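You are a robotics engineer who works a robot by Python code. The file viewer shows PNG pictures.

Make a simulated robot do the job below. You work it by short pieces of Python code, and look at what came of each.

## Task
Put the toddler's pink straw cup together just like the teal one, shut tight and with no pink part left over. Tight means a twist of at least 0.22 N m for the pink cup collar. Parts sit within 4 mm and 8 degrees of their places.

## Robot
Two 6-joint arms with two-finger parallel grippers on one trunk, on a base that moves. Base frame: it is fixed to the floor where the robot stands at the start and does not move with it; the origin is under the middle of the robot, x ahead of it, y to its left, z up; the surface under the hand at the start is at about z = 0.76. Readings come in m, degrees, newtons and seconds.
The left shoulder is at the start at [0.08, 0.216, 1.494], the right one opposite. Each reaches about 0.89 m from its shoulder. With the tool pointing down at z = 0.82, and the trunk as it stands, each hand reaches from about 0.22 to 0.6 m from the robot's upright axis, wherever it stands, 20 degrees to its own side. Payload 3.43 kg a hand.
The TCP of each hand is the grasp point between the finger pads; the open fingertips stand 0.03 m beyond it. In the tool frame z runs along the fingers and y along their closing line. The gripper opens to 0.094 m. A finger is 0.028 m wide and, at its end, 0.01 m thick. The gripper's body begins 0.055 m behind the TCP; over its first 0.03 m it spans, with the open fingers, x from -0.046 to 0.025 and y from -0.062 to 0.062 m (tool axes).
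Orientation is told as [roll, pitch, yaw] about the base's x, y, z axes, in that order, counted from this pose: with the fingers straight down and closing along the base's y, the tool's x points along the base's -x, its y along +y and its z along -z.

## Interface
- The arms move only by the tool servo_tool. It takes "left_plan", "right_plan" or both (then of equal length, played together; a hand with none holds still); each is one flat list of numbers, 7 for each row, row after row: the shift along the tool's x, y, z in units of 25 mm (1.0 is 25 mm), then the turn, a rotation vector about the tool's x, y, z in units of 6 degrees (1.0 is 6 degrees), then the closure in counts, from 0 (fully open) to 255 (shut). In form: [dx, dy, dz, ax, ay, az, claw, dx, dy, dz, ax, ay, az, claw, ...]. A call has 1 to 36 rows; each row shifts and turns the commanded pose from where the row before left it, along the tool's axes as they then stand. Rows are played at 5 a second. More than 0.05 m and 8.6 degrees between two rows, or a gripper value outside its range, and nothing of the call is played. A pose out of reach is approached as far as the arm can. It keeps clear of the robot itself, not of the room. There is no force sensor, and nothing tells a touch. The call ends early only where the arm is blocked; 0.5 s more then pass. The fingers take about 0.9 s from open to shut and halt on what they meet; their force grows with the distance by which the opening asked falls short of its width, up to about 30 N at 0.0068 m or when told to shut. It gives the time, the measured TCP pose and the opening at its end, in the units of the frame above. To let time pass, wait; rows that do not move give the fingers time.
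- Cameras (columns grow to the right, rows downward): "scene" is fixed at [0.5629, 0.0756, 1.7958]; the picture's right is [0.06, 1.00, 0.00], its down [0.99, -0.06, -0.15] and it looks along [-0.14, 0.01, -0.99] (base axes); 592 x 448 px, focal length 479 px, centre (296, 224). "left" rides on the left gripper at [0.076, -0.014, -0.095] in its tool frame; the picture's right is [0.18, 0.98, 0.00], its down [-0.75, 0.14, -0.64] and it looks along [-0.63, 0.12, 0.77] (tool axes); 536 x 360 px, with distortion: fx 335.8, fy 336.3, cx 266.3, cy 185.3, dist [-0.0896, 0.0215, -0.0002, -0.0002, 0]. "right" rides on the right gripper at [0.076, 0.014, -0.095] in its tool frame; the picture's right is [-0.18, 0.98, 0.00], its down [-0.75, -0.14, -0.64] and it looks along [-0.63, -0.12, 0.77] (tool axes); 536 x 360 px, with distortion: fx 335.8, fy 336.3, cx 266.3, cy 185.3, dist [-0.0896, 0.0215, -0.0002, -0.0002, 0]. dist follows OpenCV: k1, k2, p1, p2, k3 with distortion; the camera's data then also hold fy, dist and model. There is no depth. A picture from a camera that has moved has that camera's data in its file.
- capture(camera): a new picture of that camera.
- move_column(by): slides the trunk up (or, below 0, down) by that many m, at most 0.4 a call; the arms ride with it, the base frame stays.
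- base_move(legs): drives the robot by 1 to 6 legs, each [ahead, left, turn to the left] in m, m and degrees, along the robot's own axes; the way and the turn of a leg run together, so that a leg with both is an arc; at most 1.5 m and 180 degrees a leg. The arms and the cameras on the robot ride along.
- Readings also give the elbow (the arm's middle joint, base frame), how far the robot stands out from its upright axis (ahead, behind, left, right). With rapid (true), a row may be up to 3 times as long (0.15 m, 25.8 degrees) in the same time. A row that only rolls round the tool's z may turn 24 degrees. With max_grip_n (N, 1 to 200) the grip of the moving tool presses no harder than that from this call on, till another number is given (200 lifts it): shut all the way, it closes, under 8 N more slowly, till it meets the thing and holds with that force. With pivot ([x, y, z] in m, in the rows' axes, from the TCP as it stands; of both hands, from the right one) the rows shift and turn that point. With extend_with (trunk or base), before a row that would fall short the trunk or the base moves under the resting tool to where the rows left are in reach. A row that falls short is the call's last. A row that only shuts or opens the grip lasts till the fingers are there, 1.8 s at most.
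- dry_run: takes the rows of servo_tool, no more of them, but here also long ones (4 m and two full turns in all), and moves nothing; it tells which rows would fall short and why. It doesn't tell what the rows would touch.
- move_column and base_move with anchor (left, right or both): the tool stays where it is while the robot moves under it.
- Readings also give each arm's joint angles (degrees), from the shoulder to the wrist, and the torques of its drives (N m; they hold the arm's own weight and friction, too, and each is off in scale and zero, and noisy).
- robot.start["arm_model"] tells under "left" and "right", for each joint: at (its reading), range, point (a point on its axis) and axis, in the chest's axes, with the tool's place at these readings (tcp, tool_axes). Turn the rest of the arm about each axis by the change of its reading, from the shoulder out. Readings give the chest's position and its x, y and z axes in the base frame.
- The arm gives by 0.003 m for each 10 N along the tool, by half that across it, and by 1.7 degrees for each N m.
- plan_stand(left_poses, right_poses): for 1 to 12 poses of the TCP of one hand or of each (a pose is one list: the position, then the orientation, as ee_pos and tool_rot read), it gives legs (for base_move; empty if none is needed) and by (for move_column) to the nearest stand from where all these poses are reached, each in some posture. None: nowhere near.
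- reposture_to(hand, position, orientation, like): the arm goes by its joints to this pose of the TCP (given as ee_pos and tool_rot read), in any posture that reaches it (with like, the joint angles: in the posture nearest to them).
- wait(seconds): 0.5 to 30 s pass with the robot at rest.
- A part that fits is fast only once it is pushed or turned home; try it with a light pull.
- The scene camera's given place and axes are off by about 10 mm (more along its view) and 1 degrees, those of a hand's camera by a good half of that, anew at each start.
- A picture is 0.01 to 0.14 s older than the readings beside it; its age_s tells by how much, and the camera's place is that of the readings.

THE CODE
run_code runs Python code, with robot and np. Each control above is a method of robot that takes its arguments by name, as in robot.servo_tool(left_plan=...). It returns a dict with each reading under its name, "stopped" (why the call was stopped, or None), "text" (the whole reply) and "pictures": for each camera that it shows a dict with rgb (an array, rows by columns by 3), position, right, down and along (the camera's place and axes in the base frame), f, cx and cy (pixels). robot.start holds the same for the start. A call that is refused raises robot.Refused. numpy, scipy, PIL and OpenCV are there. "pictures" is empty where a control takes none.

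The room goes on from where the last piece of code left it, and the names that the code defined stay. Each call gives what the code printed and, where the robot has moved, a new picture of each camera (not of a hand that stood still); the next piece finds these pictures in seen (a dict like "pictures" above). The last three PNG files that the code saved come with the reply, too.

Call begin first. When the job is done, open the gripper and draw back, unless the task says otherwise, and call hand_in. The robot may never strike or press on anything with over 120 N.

Request:
begin()

```text
The code runs in /workdir/runs/start0.
t: 0.0
left_ee_pos: [0.4483, 0.4553, 1.0434]
left_tool_rot: [0.0, 0.0, -0.1]
left_width: 0.0937
left_joint angles: [33.0, 15.6, 0.0, 98.2, 0.0, -113.8, -33.0]
left_joint torques: [-0.5, 10.19, 0.38, 8.93, -0.18, -0.05, 0.11]
left_elbow: [0.1907, 0.2876, 1.1545]
right_ee_pos: [0.4596, -0.0122, 1.014]
right_tool_rot: [-0.1, 0.0, 0.1]
right_width: 0.094
right_joint angles: [-28.1, 13.3, 0.0, 95.9, 0.0, -109.2, 28.1]
right_joint torques: [0.04, 11.9, -0.52, 6.49, 0.13, 0.04, -0.03]
right_elbow: [0.1866, -0.1559, 1.1493]
trunk travel left (down, up): [-0.825, 0.015]
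robot x, y, heading: [0.0008, 0.0012, -0.0]
stands out: [0.512, 0.332, 0.516, 0.31]
chest position: [-0.0004, 0.0014, 1.4938]
chest axes: [[1.0, 0.0, -0.0002], [0.0, 1.0, -0.0001], [0.0002, 0.0001, 1.0]]
at 0 s; pictures: scene, right, left
```

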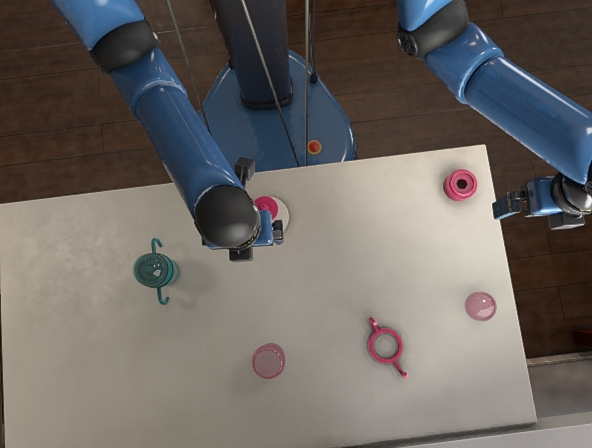

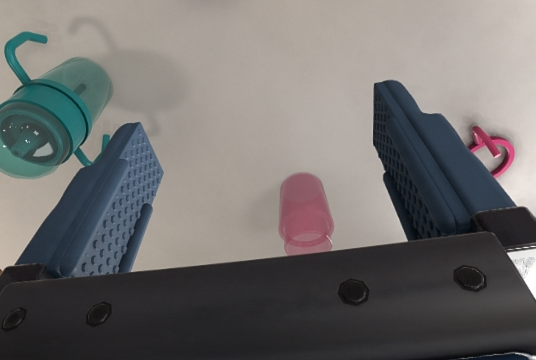

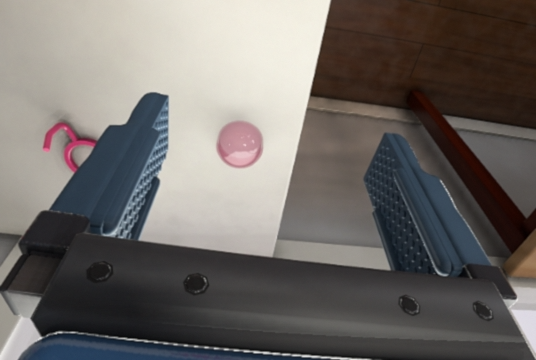

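```python
from PIL import Image
import cv2, json
s=robot.start
print({k:(v if k not in('pictures','text') else None) for k,v in s.items()})
for c,p in s['pictures'].items():
    print(c,{k:v for k,v in p.items() if k!='rgb'})
im=s['pictures']['scene']['rgb']
Image.fromarray(im).resize((1776,1344),Image.LANCZOS).save('a.png')
```

```text
{'stopped': None, 'text': None, 't': 0.0, 'left_ee_pos': [0.4483, 0.4553, 1.0434], 'left_tool_rot': [0.0, 0.0, -0.1], 'left_width': 0.0937, 'left_joint angles': [33.0, 15.6, 0.0, 98.2, 0.0, -113.8, -33.0], 'left_joint torques': [-0.5, 10.19, 0.38, 8.93, -0.18, -0.05, 0.11], 'left_elbow': [0.1907, 0.2876, 1.1545], 'right_ee_pos': [0.4596, -0.0122, 1.014], 'right_tool_rot': [-0.1, 0.0, 0.1], 'right_width': 0.094, 'right_joint angles': [-28.1, 13.3, 0.0, 95.9, 0.0, -109.2, 28.1], 'right_joint torques': [0.04, 11.9, -0.52, 6.49, 0.13, 0.04, -0.03], 'right_elbow': [0.1866, -0.1559, 1.1493], 'trunk travel left (down, up)': [-0.825, 0.015], 'robot x, y, heading': [0.0008, 0.0012, -0.0], 'stands out': [0.512, 0.332, 0.516, 0.31], 'chest position': [-0.0004, 0.0014, 1.4938], 'chest axes': [[1.0, 0.0, -0.0002], [0.0, 1.0, -0.0001], [0.0002, 0.0001, 1.0]], 'pictures': None, 'arm_model': {'left': {'at': [32.97, 15.59, 0.0, 98.24, 0.0, -113.83, -32.97], 'range': [[-107.0, 107.0], [-66.0, 124.0], [0.0, 0.0], [2.0, 147.0], [-164.0, 164.0], [-115.0, 115.0], [-172.0, 172.0]], 'point': [[0.0797, 0.2155, 0.1021], [0.0797, 0.2155, 0.0002], [0.1042, 0.2314, -0.1045], [0.1914, 0.2879, -0.3389], [0.2819, 0.3467, -0.3317], [0.4476, 0.4542, -0.2444], [0.4476, 0.4542, -0.3144]], 'axis': [[-0.0002, -0.0001, 1.0], [0.5443, -0.8389, 0.0], [0.0, 0.0, 0.0], [0.5443, -0.8389, 0.0], [-0.7673, -0.4978, -0.4043], [0.5443, -0.8389, 0.0], [-0.0002, -0.0001, 1.0]], 'slides':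 [False, False, False, False, False, False, False], 'tcp': [0.4476, 0.4542, -0.4494], 'tool_axes': [[-1.0, 0.0, -0.0002], [0.0, 1.0, 0.0001], [0.0002, 0.0001, -1.0]]}, 'right': {'at': [-28.1, 13.29, 0.0, 95.93, 0.0, -109.22, 28.09], 'range': [[-107.0, 107.0], [-66.0, 124.0], [0.0, 0.0], [2.0, 147.0], [-164.0, 164.0], [-115.0, 115.0], [-172.0, 172.0]], 'point': [[0.0797, -0.2158, 0.1021], [0.0797, -0.2158, 0.0002], [0.1018, -0.204, -0.1056], [0.185, -0.1595, -0.344], [0.2804, -0.1086, -0.3455], [0.4603, -0.0126, -0.2743], [0.4603, -0.0126, -0.3443]], 'axis': [[0.0002, 0.0001, -1.0], [0.471, -0.8822, 0.0], [0.0, 0.0, 0.0], [0.471, -0.8822, 0.0], [0.8329, 0.4447, 0.3294], [0.4709, -0.8822, 0.0001], [0.0003, 0.0001, -1.0]], 'slides': [False, False, False, False, False, False, False], 'tcp': [0.4604, -0.0126, -0.4793], 'tool_axes': [[-1.0, 0.0, -0.0003], [0.0, 1.0, 0.0001], [0.0003, 0.0001, -1.0]]}}}
scene {'position': array([0.5629, 0.0756, 1.7958]), 'right': array([0.0598, 0.9982, 0.    ]), 'down': array([ 0.9877, -0.0591, -0.1451]), 'along': array([-0.1448,  0.0087, -0.9894]), 'f': 478.6, 'cx': 296.0, 'cy': 224.0, 'age_s': 0.05}
right {'position': array([0.3852, 0.003 , 1.1087]), 'right': array([1.848e-01, 9.828e-01, 2.000e-04]), 'down': array([ 0.7532, -0.1417,  0.6423]), 'along': array([ 0.6313, -0.1186, -0.7664]), 'f': 335.8, 'cx': 266.3, 'cy': 185.3, 'fy': 336.3, 'dist': array([-0.0896,  0.0215, -0.0002, -0.0002,  0.    ]), 'model': 'radial', 'age_s': 0.048}
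left {'position': array([0.3719, 0.4407, 1.1388]), 'right': array([-1.840e-01,  9.829e-01,  2.000e-04]), 'down': array([0.7539, 0.141 , 0.6418]), 'along': array([ 0.6307,  0.1183, -0.7669]), 'f': 335.8, 'cx': 266.3, 'cy': 185.3, 'fy': 336.3, 'dist': array([-0.0896,  0.0215, -0.0002, -0.0002,  0.    ]), 'model': 'radial', 'age_s': 0.033}
at 0 s; pictures: a.png
```

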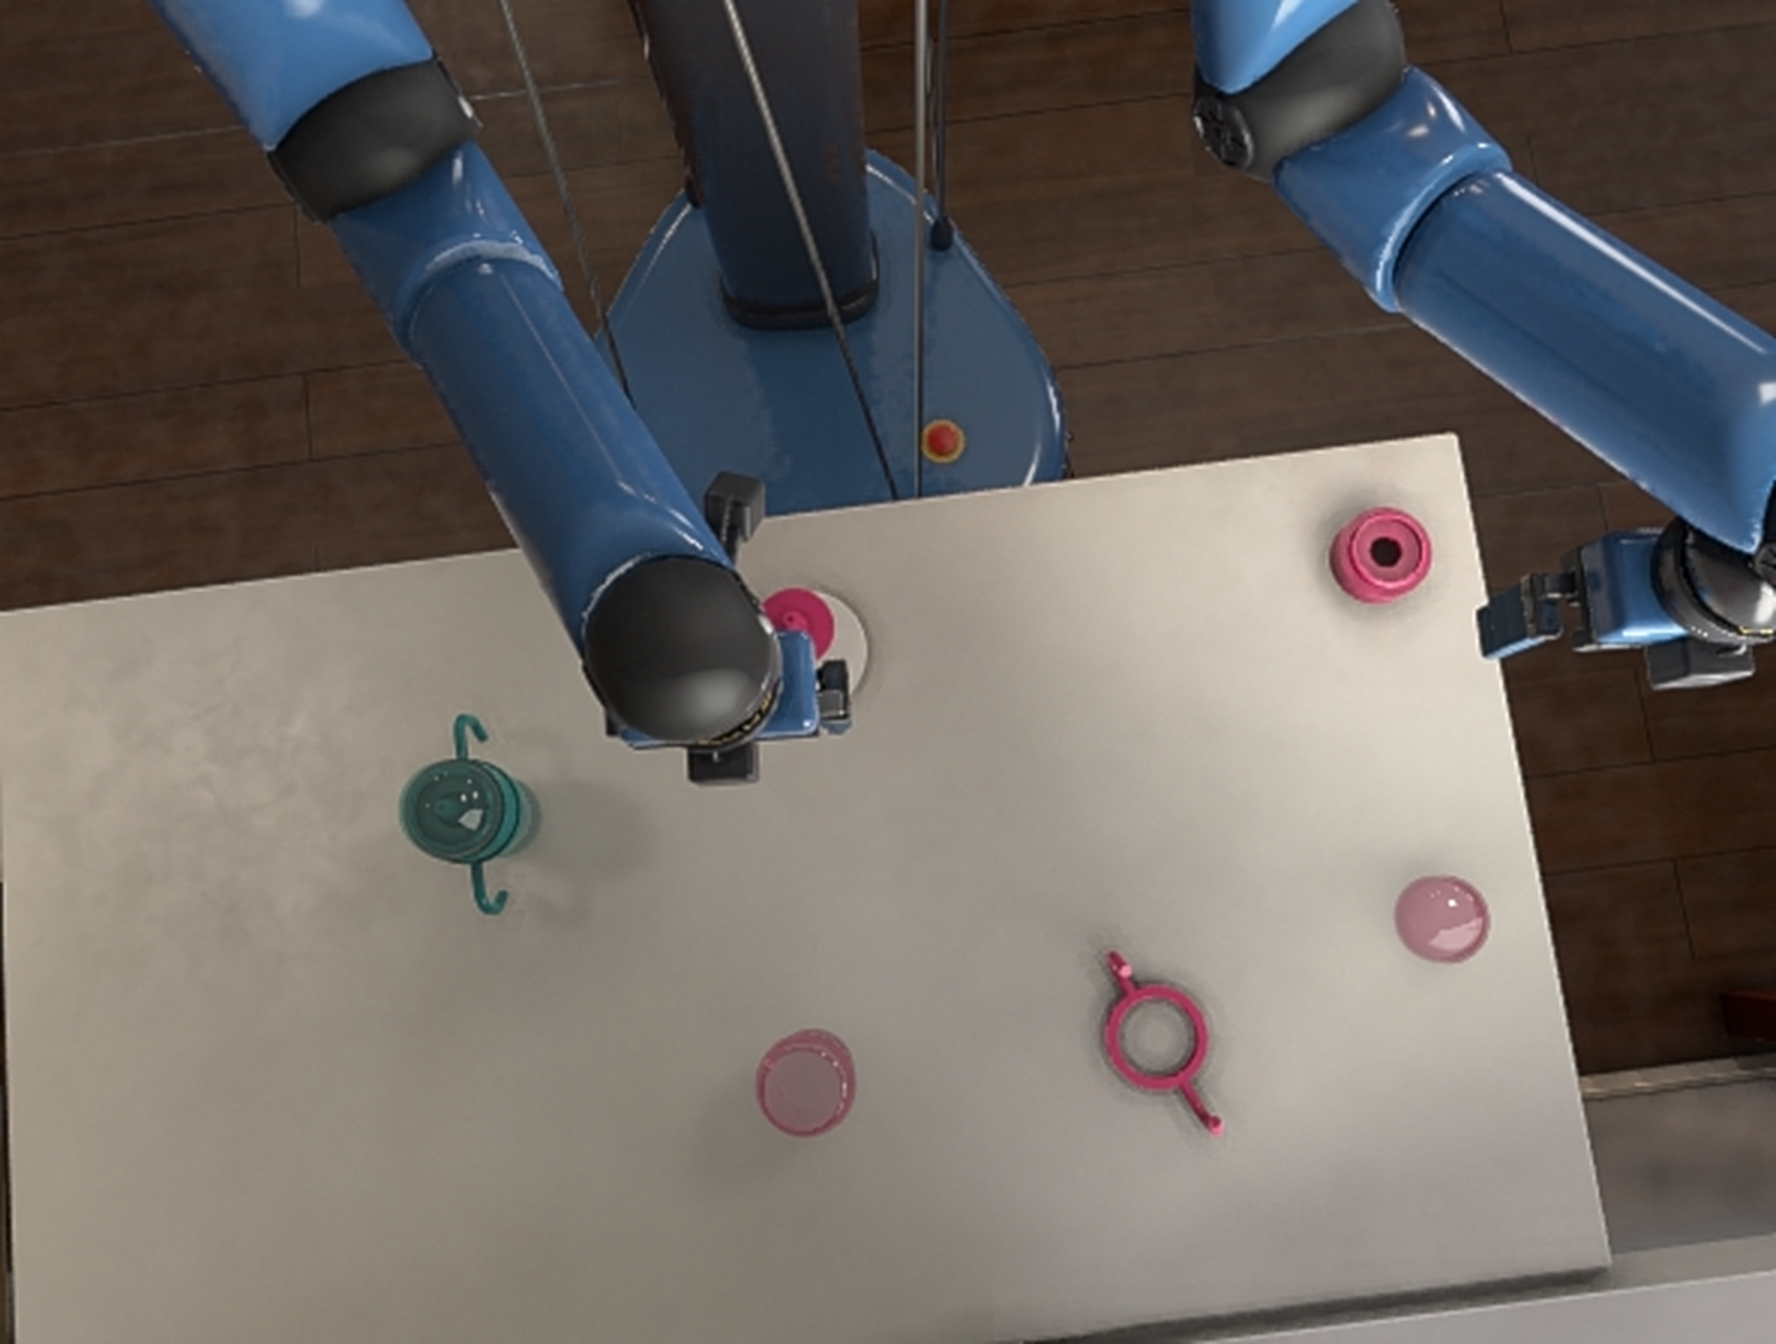

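```python
from scipy.spatial.transform import Rotation as Rot
import time
R0=np.diag([-1.,1,-1])
def Rm(rpy): return Rot.from_euler('xyz',rpy,degrees=True).as_matrix()@R0
def rpy_of(R): return Rot.from_matrix(R@R0.T).as_euler('xyz',degrees=True)
S={'last':robot.start}
grip={'left':0,'right':0}
def upd(r):
    S['last']=r
    return r
def pose(h):
    r=S['last']; return np.array(r[h+'_ee_pos']),Rm(r[h+'_tool_rot'])
def stat(r=None):
    r=r or S['last']
    print('t',r['t'],'stopped',r.get('stopped'))
    for h in('left','right'):
        print(h,r[h+'_ee_pos'],r[h+'_tool_rot'],'w',r[h+'_width'],'q',r[h+'_joint angles'])
    print('base',r['robot x, y, heading'],'chest',r['chest position'])
def rows_to(p0,R0_,p1,R1,claw,step=0.02,astep=6.,n=None):
    d=np.array(p1)-p0; rv=Rot.from_matrix(R0_.T@R1).as_rotvec()
    if n is None: n=int(max(1,np.ceil(np.linalg.norm(d)/step),np.ceil(np.degrees(np.linalg.norm(rv))/astep)))
    rows=[];Rc=R0_.copy()
    for i in range(n):
        rows.append(list(Rc.T@d/n/0.025)+list(np.degrees(rv)/n/6)+[claw])
        Rc=Rc@Rot.from_rotvec(rv/n).as_matrix()
    return rows
def flat(rows): return [float(x) for r in rows for x in r]
def ray(p,u,v):
    if 'dist' in p:
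        K=np.array([[p['f'],0,p['cx']],[0,p['fy'],p['cy']],[0,0,1]])
        x,y=cv2.undistortPoints(np.array([[[u,v]]],float),K,np.array(p['dist']))[0,0]
    else: x,y=(u-p['cx'])/p['f'],(v-p['cy'])/p['f']
    d=np.array(p['along'])+x*np.array(p['right'])+y*np.array(p['down'])
    return np.array(p['position']),d/np.linalg.norm(d)
def onz(p,u,v,z):
    o,d=ray(p,u,v); return o+d*(z-o[2])/d[2]
def proj(p,X):
    X=np.atleast_2d(X)-np.array(p['position'])
    c=np.stack([X@p['right'],X@p['down'],X@p['along']],1)
    x,y=c[:,0]/c[:,2],c[:,1]/c[:,2]
    if 'dist' in p:
        k1,k2,p1,p2,k3=p['dist'];r2=x*x+y*y;f=1+k1*r2+k2*r2*r2
        x,y=x*f+2*p1*x*y+p2*(r2+2*x*x),y*f+p1*(r2+2*y*y)+2*p2*x*y
        return np.stack([x*p['f']+p['cx'],y*p['fy']+p['cy']],1)
    return np.stack([x*p['f']+p['cx'],y*p['f']+p['cy']],1)
def tri(obs):
    A=np.zeros((3,3));b=np.zeros(3);L=[]
    for p,u,v in obs:
        o,d=ray(p,u,v);M=np.eye(3)-np.outer(d,d);A+=M;b+=M@o;L.append((o,M))
    X=np.linalg.solve(A,b)
    return X,[round(float(np.linalg.norm(M@(X-o)))*1000,1) for o,M in L]
def crop(p,box,name,k=4,grid=0):
    im=p['rgb'] if isinstance(p,dict) else p
    x0,y0,x1,y1=box
    c=cv2.resize(im[y0:y1,x0:x1],None,fx=k,fy=k,interpolation=cv2.INTER_CUBIC)
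    if grid:
        c=c.copy()
        for x in range((x0//grid+1)*grid,x1,grid):
            X=int((x-x0+.5)*k);cv2.line(c,(X,0),(X,10),(255,255,0),1);cv2.putText(c,str(x),(X-12,22),0,0.4,(255,255,0),1)
        for y in range((y0//grid+1)*grid,y1,grid):
            Y=int((y-y0+.5)*k);cv2.line(c,(0,Y),(10,Y),(255,255,0),1);cv2.putText(c,str(y),(12,Y+4),0,0.4,(255,255,0),1)
    if name: Image.fromarray(c).save(name)
    return c
P0=robot.start['pictures']
sc=P0['scene']
for n,(u,v,z) in dict(teal=(165,272,.78),cup=(270,358,.78),ring=(385,345,.77),dome=(481,306,.78),collar=(461,185,.79),straw=(265,208,.85),stand=(270,215,.78),c1=(485,145,.76),c2=(536,423,.76),c3=(0,204,.76)).items():
    print(n,onz(sc,u,v,z).round(3))
crop(P0['right'],(0,0,200,200),'a.png',5,20)
crop(P0['right'],(230,100,536,280),'b.png',4,20)
crop(P0['left'],(0,80,300,200),'c.png',4,20)
```

```text
teal [ 0.5   -0.198  0.78 ]
cup [0.69  0.014 0.78 ]
ring [0.679 0.255 0.77 ]
dome [0.611 0.461 0.78 ]
collar [0.352 0.444 0.79 ]
straw [0.388 0.024 0.85 ]
stand [0.391 0.03  0.78 ]
c1 [0.258 0.518 0.76 ]
c2 [0.855 0.554 0.76 ]
c3 [ 0.328 -0.563  0.76 ]
at 0 s; pictures: a.png, b.png, c.png
```

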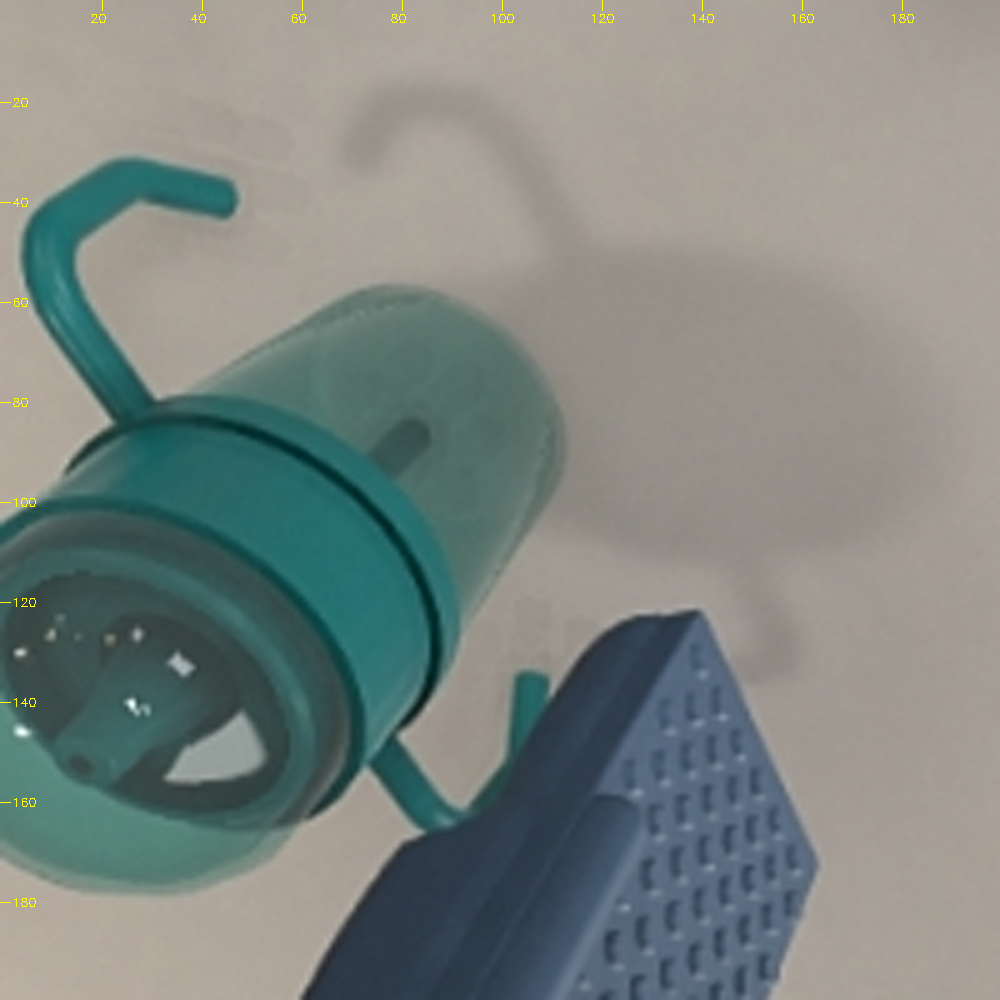

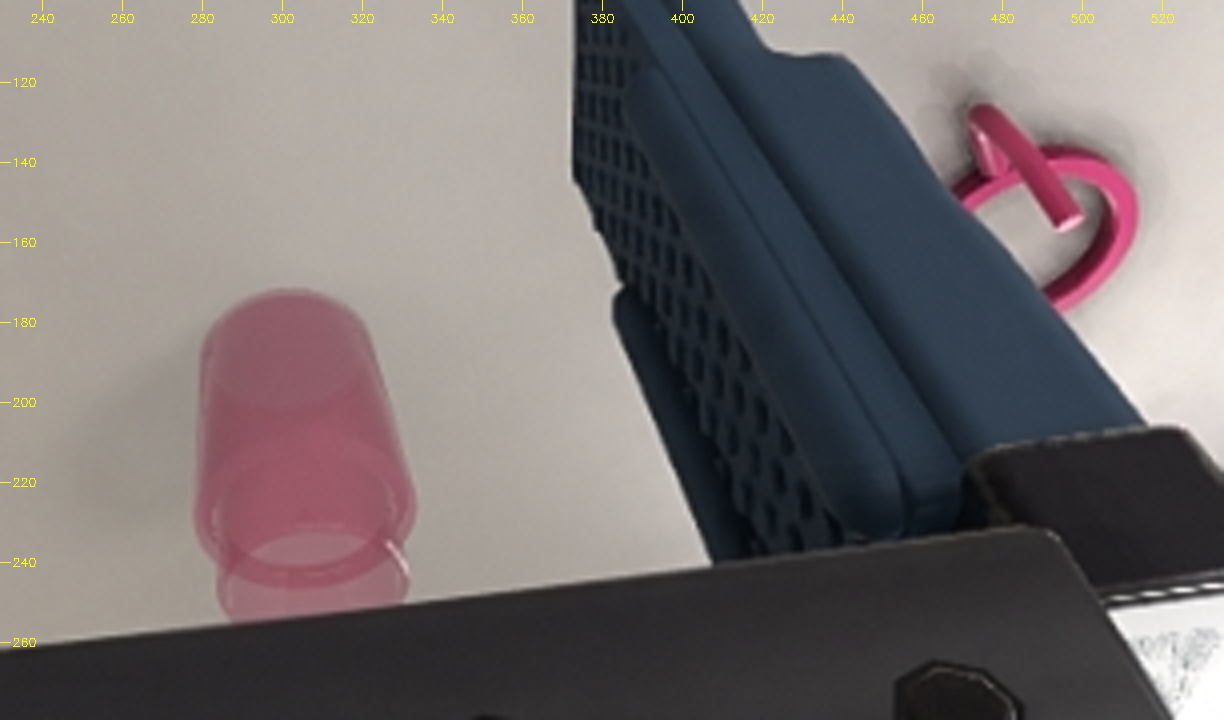

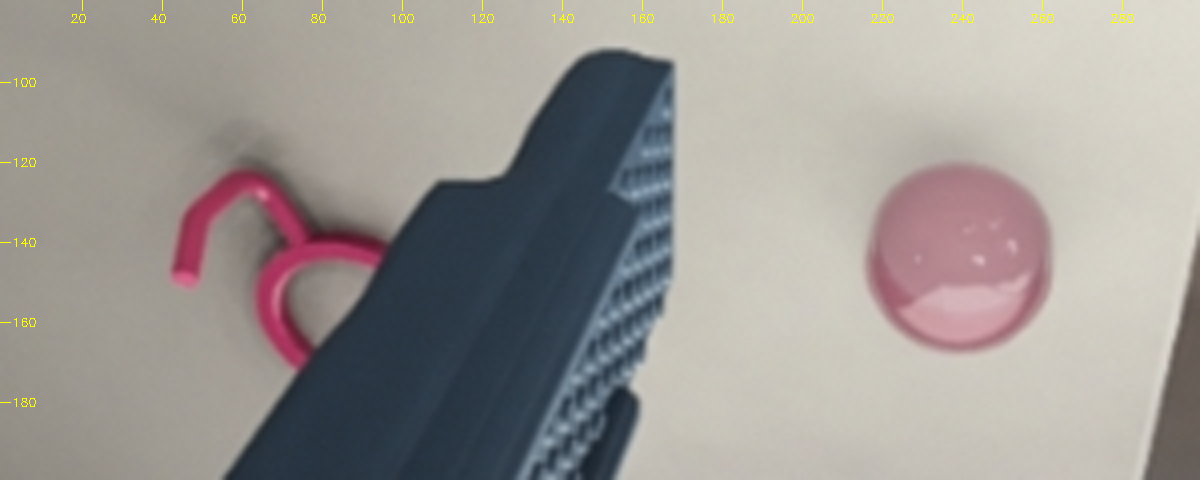

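```python
def servo(L=None,R=None,**kw):
    a={}
    if L is not None: a['left_plan']=flat(L)
    if R is not None: a['right_plan']=flat(R)
    r=upd(robot.servo_tool(**a,**kw))
    if r['stopped']: print('STOPPED',r['stopped'])
    return r
def toR(o): 
    o=np.array(o,float); return o if o.shape==(3,3) else Rm(o)
def go(h,p=None,o=None,claw=None,step=0.03,astep=7.,**kw):
    p0,R=pose(h)
    if claw is not None: grip[h]=claw
    p=p0 if p is None else np.array(p,float); R1=R if o is None else toR(o)
    rows=rows_to(p0,R,p,R1,grip[h],step,astep)
    for i in range(0,len(rows),36):
        r=servo(**{('L' if h=='left' else 'R'):rows[i:i+36]},**kw)
        if r['stopped']: break
    pp,RR=pose(h)
    print(h,'at',pp.round(4),r[h+'_tool_rot'],'err mm',((pp-p)*1000).round(1),'deg',round(np.degrees(Rot.from_matrix(RR.T@R1).magnitude()),2),'w',r[h+'_width'])
    return r
def dry(h,p,o):
    p0,R=pose(h)
    rows=rows_to(p0,R,np.array(p,float),toR(o),grip[h],0.04,8)
    if len(rows)>36: rows=rows_to(p0,R,np.array(p,float),toR(o),grip[h],n=36)
    return robot.dry_run(**{h+'_plan':flat(rows)})['text']
print(dry('right',[0.3,-0.15,1.0],[0,0,40]))
print(dry('left',[0.3,0.3,1.0],[0,0,60]))
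print(dry('left',[0.4,0.25,0.98],[0,0,-90]))
print(dry('left',[0.35,0.3,0.98],[0,0,90]))
```

```text
every row is in reach
every row is in reach
every row is in reach
every row is in reach
at 0 s; pictures: scene
```

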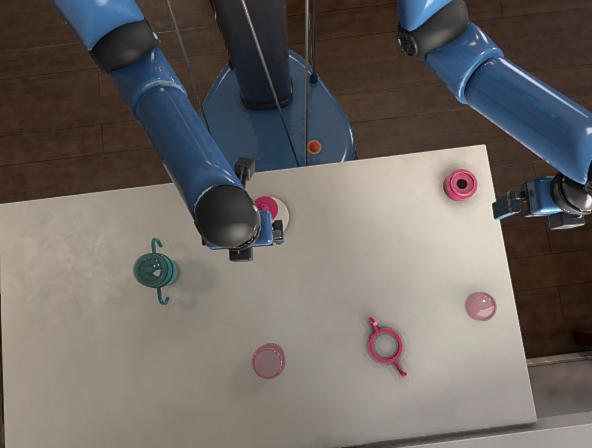

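```python
go('right',[0.35,-0.07,1.01],[0,0,70])
go('left',[0.35,0.39,0.90],[0,0,80])
stat()
```

```text
right at [ 0.35   -0.0709  1.0104] [-0.2, -0.2, 69.8] err mm [ 0.  -0.9  0.4] deg 0.35 w 0.094
left at [0.3486 0.3891 0.9015] [0.0, 0.1, 80.2] err mm [-1.4 -0.9  1.5] deg 0.22 w 0.0937
t 5.4 stopped None
left [0.3486, 0.3891, 0.9015] [0.0, 0.1, 80.2] w 0.0937 q [32.9, -5.6, 0.0, 98.2, 0.1, -92.7, 47.3]
right [0.3501, -0.0708, 1.0106] [0.0, -0.2, 69.6] w 0.094 q [-28.2, -6.0, 0.0, 118.2, 0.0, -112.0, -41.4]
base [0.0008, 0.0012, -0.0] chest [-0.0007, 0.0013, 1.4938]
at 5 s; pictures: scene, right, left
```

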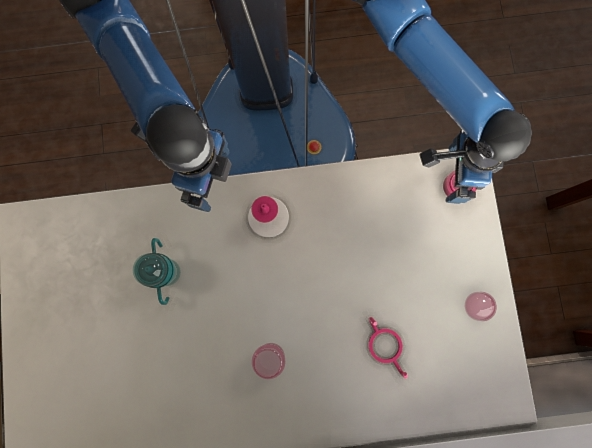

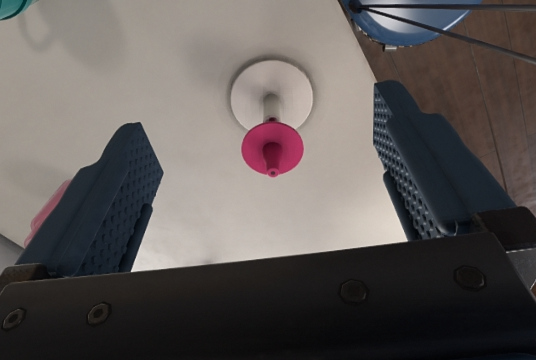

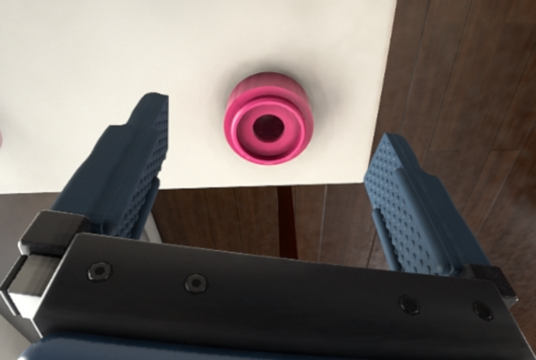

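```python
V={}
V['r1']=seen['right'];V['l1']=seen['left'];V['s1']=seen['scene']
crop(seen['right'],(200,40,350,200),'a.png',6,20)
crop(seen['left'],(200,50,340,190),'b.png',6,20)
crop(seen['scene'],(110,160,330,400),'c.png',5,20)
```

```text
at 5 s; pictures: a.png, b.png, c.png
```

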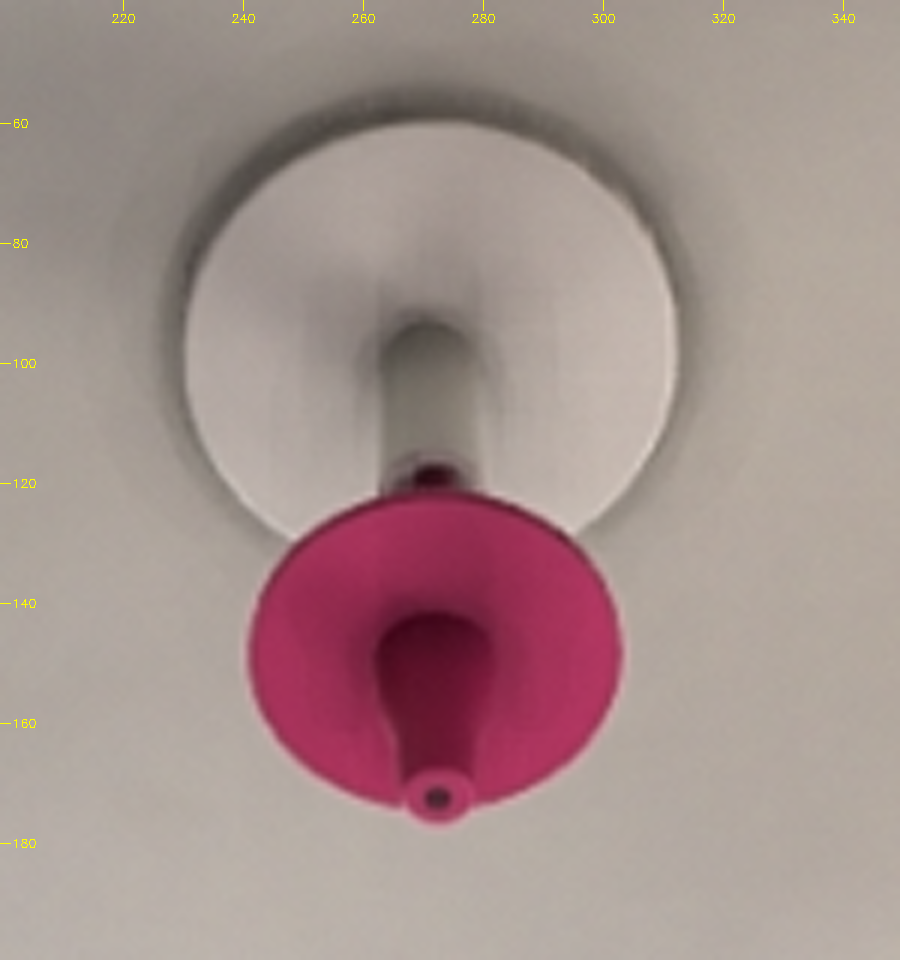

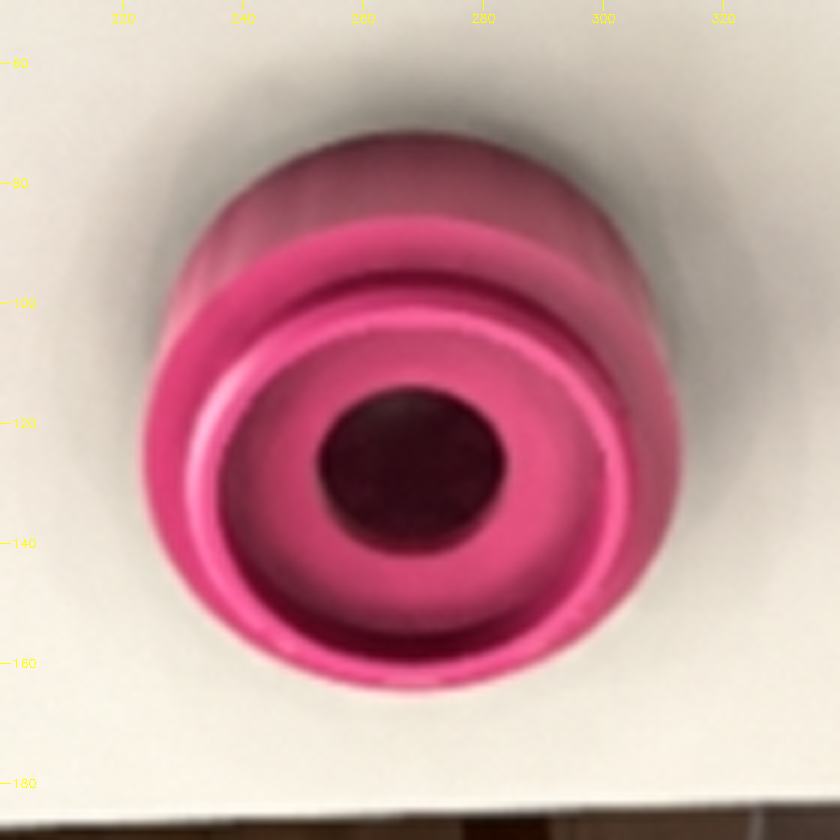

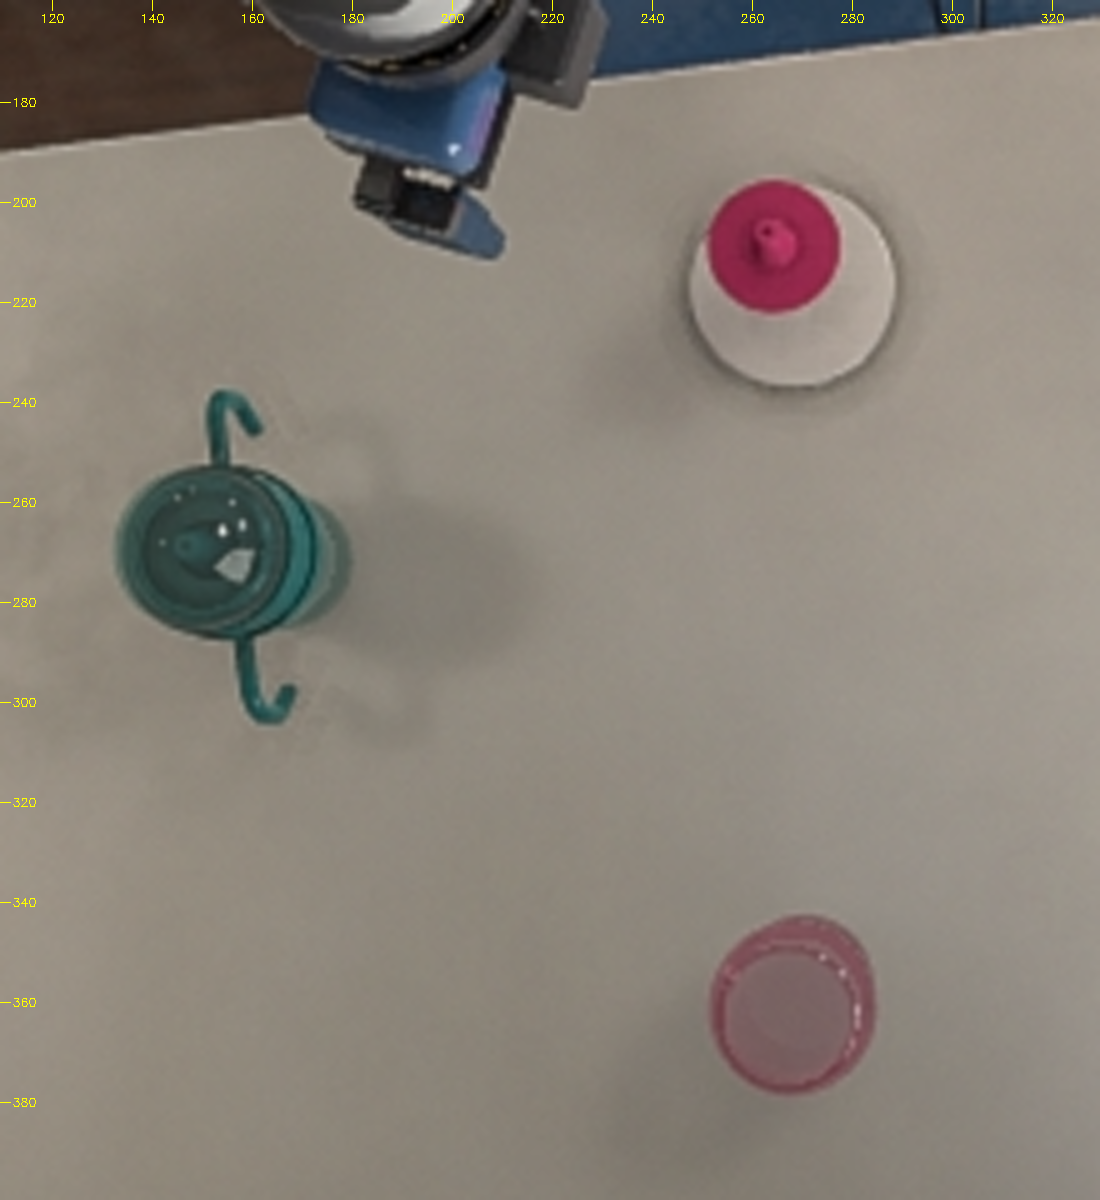

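```python
def snap(h,name=None):
    r=robot.capture(camera=h)
    if 'left_ee_pos' in r: upd(r)
    p=dict(r['pictures'][h])
    if h!='scene':
        p['tp'],p['tR']=pose(h); p['hand']=h
    if name: V[name]=p
    return p
print(tri([(V['r1'],272.3,172.3),(V['s1'],263,206)]))
print(tri([(V['r1'],271,98),(V['s1'],268,216.5)]))
p=snap('right','r1'); print(S['last'].keys()); print(p['position'],p['tp'])
print(p['tR'].T@(p['position']-p['tp']),p['tR'].T@p['right'],p['tR'].T@p['down'],p['tR'].T@p['along'])
p=snap('left','l1')
print(p['tR'].T@(p['position']-p['tp']),p['tR'].T@p['right'],p['tR'].T@p['down'],p['tR'].T@p['along'])
```

```text
(array([0.3936293 , 0.01856868, 0.87892729]), [5.1, 5.1])
(array([0.39224178, 0.01914804, 0.7372763 ]), [6.4, 6.4])
dict_keys(['stopped', 'text', 't', 'left_ee_pos', 'left_tool_rot', 'left_width', 'left_joint angles', 'left_joint torques', 'left_elbow', 'right_ee_pos', 'right_tool_rot', 'right_width', 'right_joint angles', 'right_joint torques', 'right_elbow', "left joints allow a turn about the tool's z of", 'trunk travel left (down, up)', 'robot x, y, heading', 'stands out', 'chest position', 'chest axes', 'pictures'])
[ 0.3114 -0.1375  1.1041] [ 0.3501 -0.0708  1.0106]
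[ 0.07567961  0.01302306 -0.09376474] [-0.18297311  0.98314251  0.00233871] [-0.75460552 -0.13906965 -0.64126984] [-0.63006696 -0.11922132  0.76730402]
[ 0.07568177 -0.01578375 -0.09526806] [ 0.18408924  0.9829094  -0.00127871] [-0.75412209  0.14029637 -0.64161717] [-0.63044478  0.11911782  0.76710084]
at 5 s; pictures: none, as the robot has not moved
```

```python
def montage(keys,name,k=1.0,cols=2):
    ims=[cv2.resize(V[x]['rgb'] if isinstance(x,str) else x,None,fx=k,fy=k,interpolation=cv2.INTER_CUBIC) for x in keys]
    while len(ims)%cols: ims.append(np.zeros_like(ims[0]))
    Image.fromarray(np.vstack([np.hstack(ims[i:i+cols]) for i in range(0,len(ims),cols)])).save(name)
T=np.array([0.393,0.02,0.88])
def viewpose(T,yaw,h,back,side=0):
    a=np.radians(yaw);f=np.array([np.cos(a),np.sin(a),0]);l=np.array([-f[1],f[0],0])
    return T-back*f+side*l+[0,0,h]
ks=[]
for i,(yaw,hh,back,side) in enumerate([(70,0.07,0.0,0),(120,0.08,0.02,0.0),(20,0.07,0.02,0),(-40,0.07,0.02,0),(-90,0.08,0.01,0),(-10,0.12,0.0,0.0)]):
    r=go('right',viewpose(T,yaw,hh,back,side),[0,0,yaw],astep=8)
    if r['stopped']: break
    snap('right',f'rs{i}');ks.append(f'rs{i}')
montage(ks,'a.png',1.2)
```

```text
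right at [0.392  0.0216 0.9491] [-0.1, -0.1, 70.1] err mm [-1.   1.6 -0.9] deg 0.17 w 0.094
right at [0.4051 0.0024 0.96  ] [0.1, 0.1, 120.3] err mm [ 2.1 -0.3  0. ] deg 0.33 w 0.094
right at [0.3734 0.0134 0.9499] [0.2, 0.0, 19.9] err mm [-0.8  0.2 -0.1] deg 0.22 w 0.094
right at [0.3761 0.0335 0.9496] [-0.2, 0.0, -40.3] err mm [-1.6  0.6 -0.4] deg 0.36 w 0.094
right at [0.3947 0.03   0.9609] [0.0, -0.1, -90.0] err mm [1.7 0.  0.9] deg 0.1 w 0.094
right at [0.3923 0.0188 1.0002] [0.4, -0.1, -9.6] err mm [-0.7 -1.2  0.2] deg 0.57 w 0.094
at 18 s; pictures: scene, right, a.png
```

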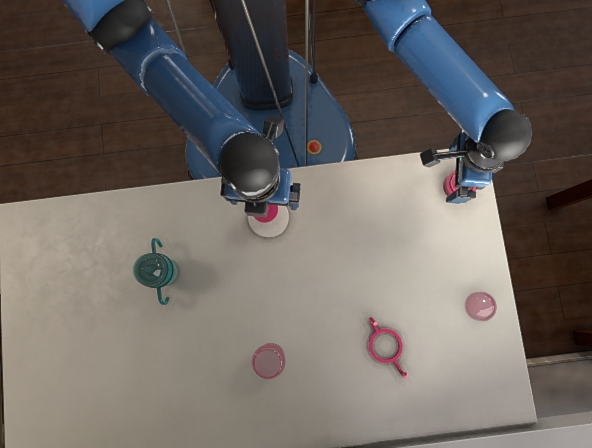

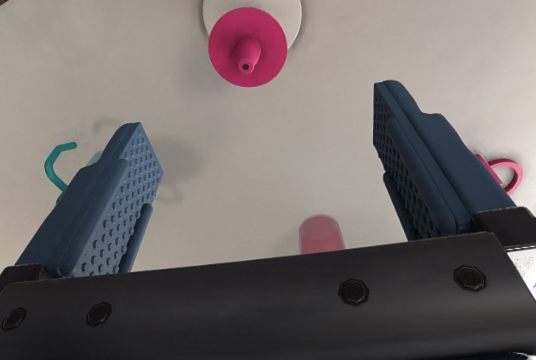

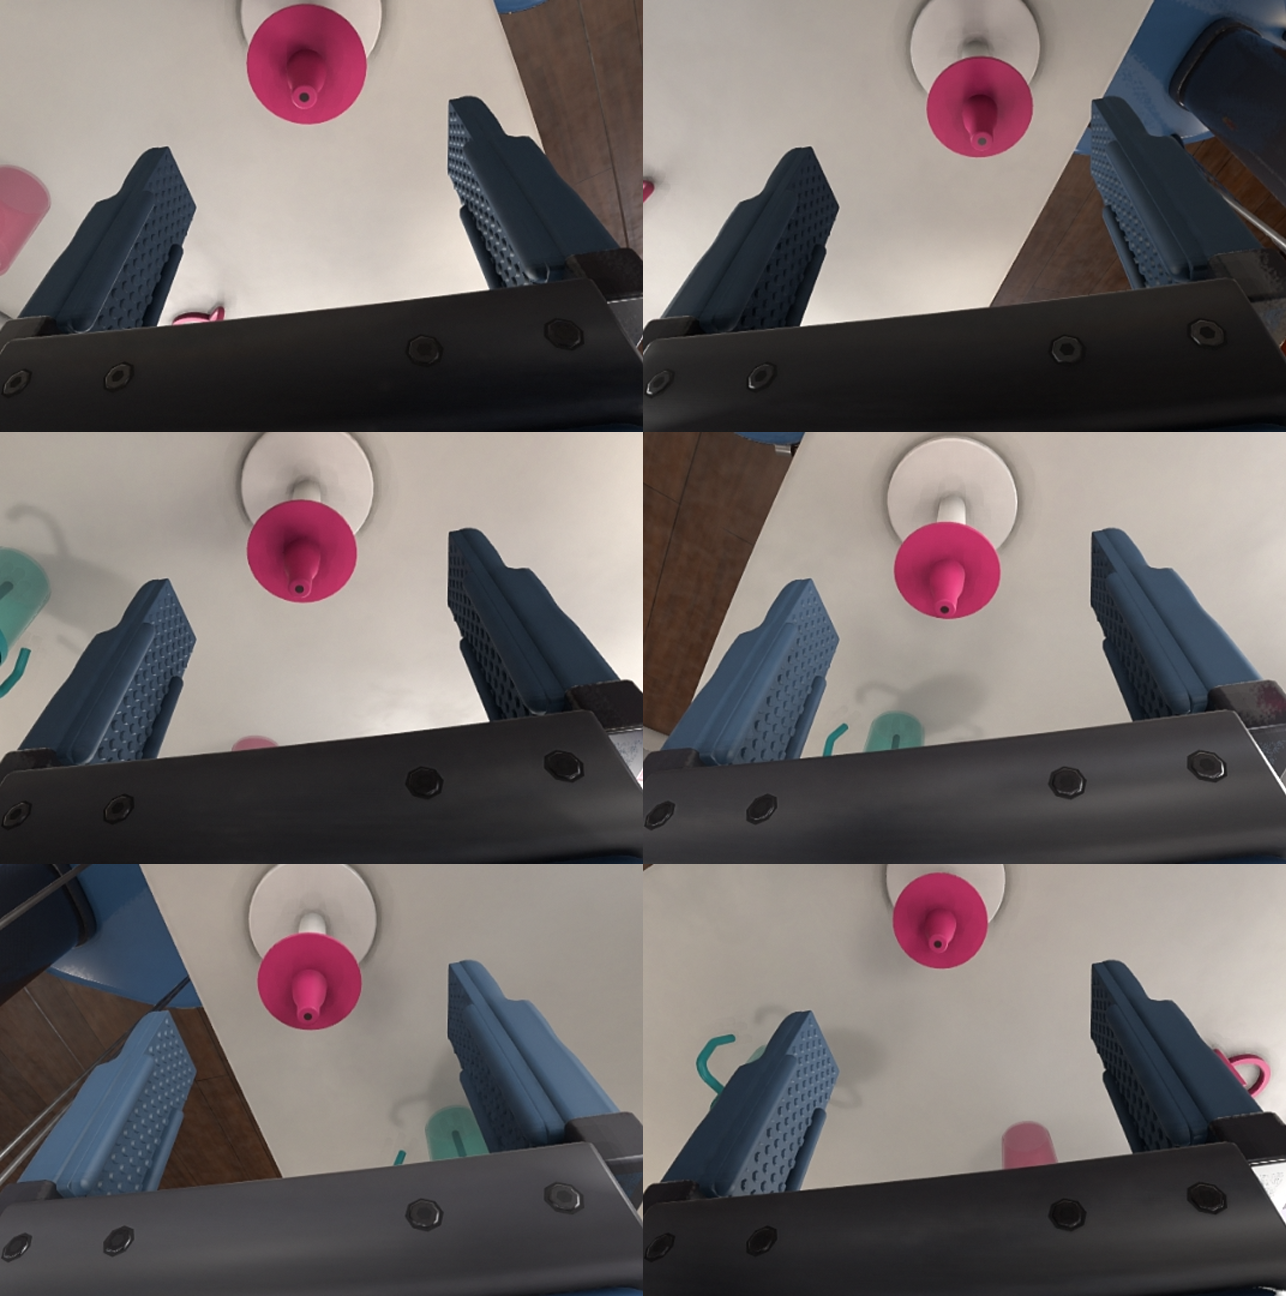

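```python
for k in ['r1']+ks:
    p=V[k]; print(k,(p['tR'].T@(p['position']-p['tp'])).round(4),(p['tR'].T@p['along']).round(4))
for i,(pos,o) in enumerate([([0.33,0.05,0.99],[0,-10,0]),([0.33,-0.04,0.99],[0,0,0]),([0.40,0.0,0.99],[0,20,0]),([0.36,0.0,0.98],[20,0,0]),([0.36,0.04,0.98],[-20,0,0])]):
    r=go('right',pos,o,astep=8)
    if r['stopped']: break
    snap('right',f'rt{i}');ks.append(f'rt{i}')
print(dry('right',[0.5,-0.06,0.98],[0,-25,-90]))
montage(ks[6:],'a.png',1.0)
```

```text
r1 [ 0.0757  0.013  -0.0938] [-0.6301 -0.1192  0.7673]
rs0 [ 0.0747  0.0138 -0.0948] [-0.6313 -0.1159  0.7669]
rs1 [ 0.075   0.0141 -0.0956] [-0.6321 -0.1177  0.7659]
rs2 [ 0.0761  0.0145 -0.0949] [-0.6309 -0.1207  0.7665]
rs3 [ 0.0756  0.0161 -0.0956] [-0.6314 -0.1181  0.7664]
rs4 [ 0.0755  0.0142 -0.0955] [-0.6313 -0.1167  0.7667]
rs5 [ 0.0761  0.0157 -0.0943] [-0.6317 -0.1194  0.766 ]
right at [0.3309 0.0495 0.9912] [-0.2, -10.2, -0.2] err mm [ 0.9 -0.5  1.2] deg 0.37 w 0.094
right at [ 0.3291 -0.0381  0.9905] [-0.1, 0.0, -0.2] err mm [-0.9  1.9  0.5] deg 0.22 w 0.094
right at [ 0.3665 -0.0177  0.9869] [0.0, 10.4, 0.1] err mm [-33.5 -17.7  -3.1] deg 9.6 w 0.094
right at [ 0.3599 -0.0022  0.9795] [20.1, -0.3, 0.0] err mm [-0.1 -2.2 -0.5] deg 0.32 w 0.094
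right at [0.3592 0.0408 0.9792] [-18.2, 0.2, 0.2] err mm [-0.8  0.8 -0.8] deg 1.82 w 0.094
every row is in reach
at 24 s; pictures: scene, right, a.png
```

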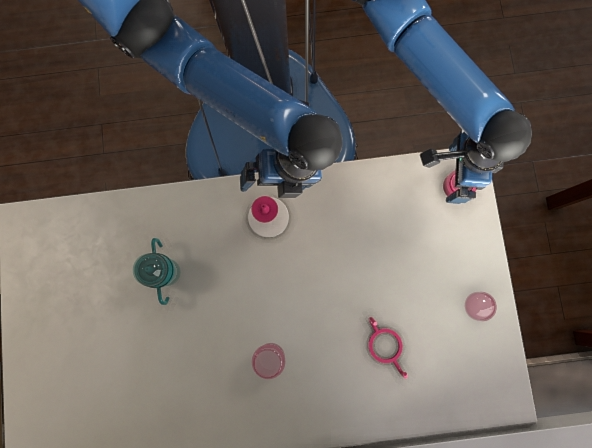

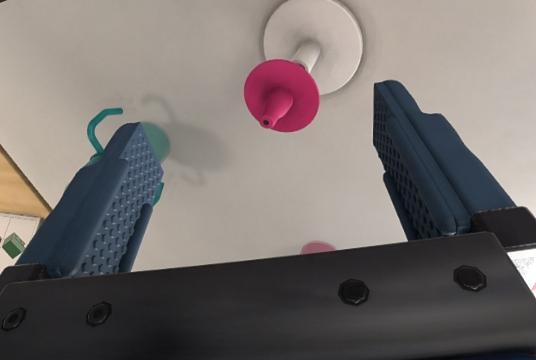

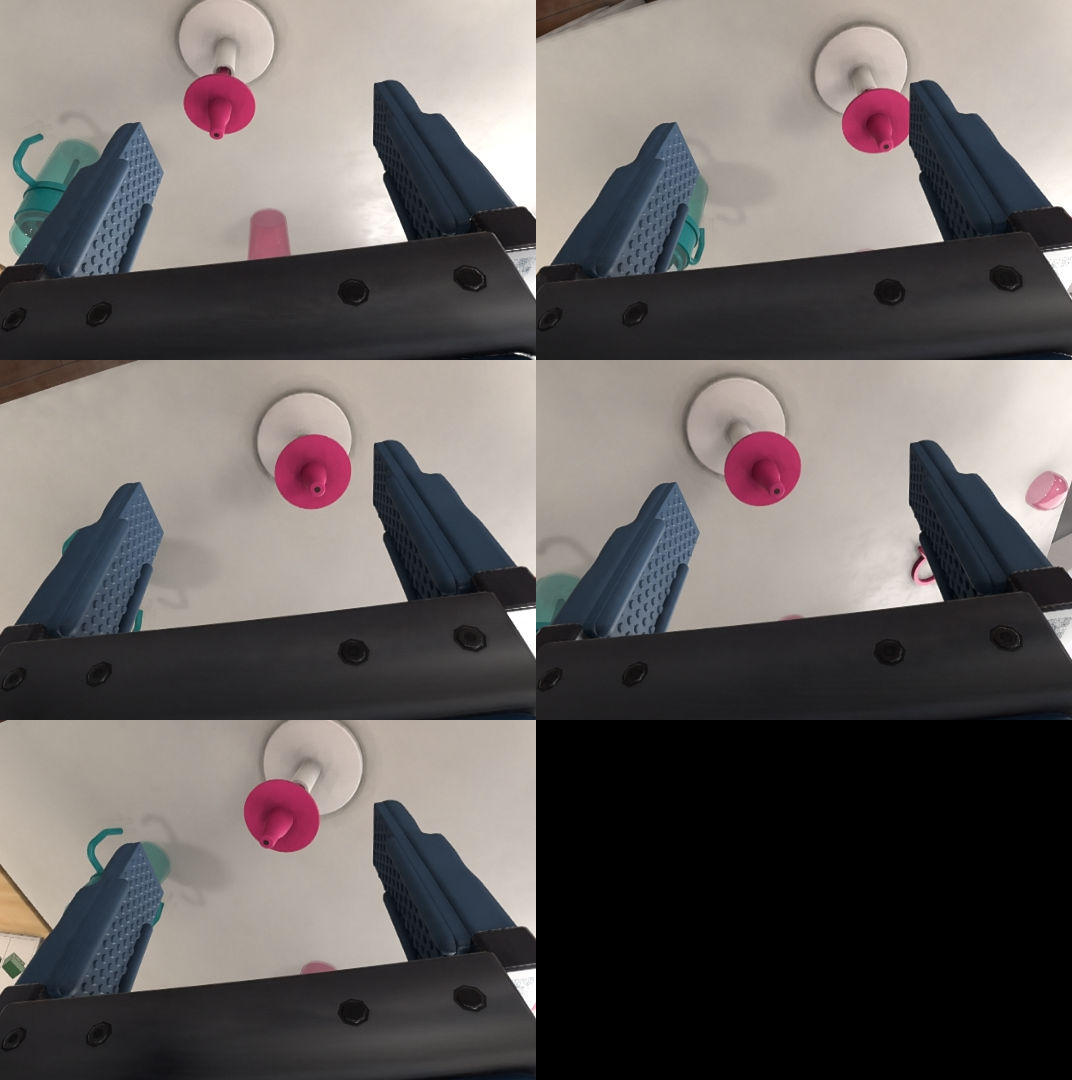

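```python
print(S['last']['text'][:300])
_go=go
def go(h,p=None,o=None,claw=None,step=0.03,astep=7.,quiet=False,**kw):
    p0,R=pose(h)
    if claw is not None: grip[h]=claw
    p=p0 if p is None else np.array(p,float); R1=R if o is None else toR(o)
    rows=rows_to(p0,R,p,R1,grip[h],step,astep)
    for i in range(0,len(rows),36):
        r=servo(**{('L' if h=='left' else 'R'):rows[i:i+36]},**kw)
        if r['stopped']: break
    pp,RR=pose(h); e=(pp-p)*1000; ea=np.degrees(Rot.from_matrix(RR.T@R1).magnitude())
    if not quiet: print(h,'at',pp.round(4),r[h+'_tool_rot'],'err mm',e.round(1),'deg',round(ea,2),'w',r[h+'_width'])
    if r['stopped'] or np.linalg.norm(e)>6 or ea>2.5:
        print('TEXT:',[l for l in r['text'].split('\n') if not l.startswith(('left_','right_','chest','stands','trunk','robot x','t:'))])
        raise RuntimeError('move fell short')
    return r
go('right',[0.47,0.0,1.0],[0,0,-45])
go('right',[0.5,-0.06,0.98],[0,-25,-90]); snap('right','te0')
print(dry('right',[0.5,-0.08,0.92],[0,-40,-90]))
```

```text
t: 23.5
left_ee_pos: [0.3492, 0.3898, 0.901]
left_tool_rot: [0.2, 0.2, 80.1]
left_width: 0.0937
left_joint angles: [32.9, -5.6, 0.0, 98.2, 0.0, -92.7, 47.3]
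left_joint torques: [-0.46, 5.78, 0.43, 8.95, -0.07, -0.09, 0.1]
left_elbow: [0.0842, 0.2167, 1.1297]
right_ee_pos: [0.3592, 0.0408, 0.9792]
ri
right at [ 0.4709 -0.0028  0.9998] [0.5, 0.2, -45.1] err mm [ 0.9 -2.8 -0.2] deg 0.55 w 0.094
right at [ 0.4994 -0.0583  0.9798] [-0.3, -25.3, -89.9] err mm [-0.6  1.7 -0.2] deg 0.41 w 0.094
every row is in reach
at 27 s; pictures: scene, right
```

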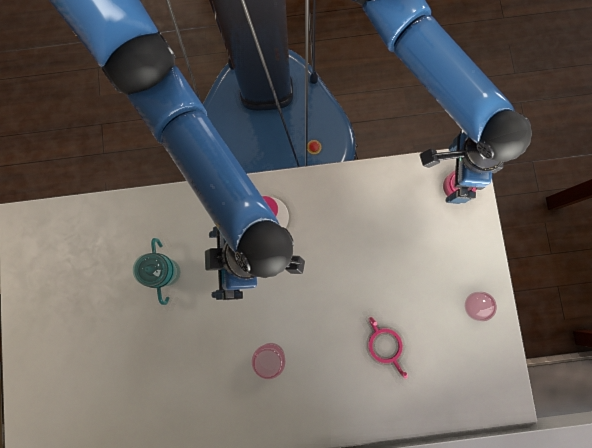

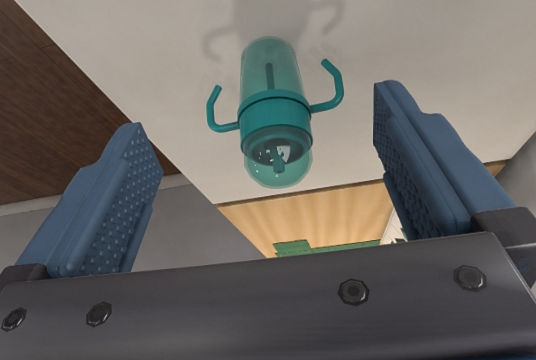

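```python
go('right',[0.51,-0.085,0.905],[0,-35,-90]); snap('right','te1')
c=crop(V['te1'],(160,0,400,260),'a.png',5,20)
```

```text
right at [ 0.5115 -0.0872  0.9056] [0.0, -34.7, -90.4] err mm [ 1.5 -2.2  0.6] deg 0.5 w 0.094
at 29 s; pictures: scene, right, a.png
```

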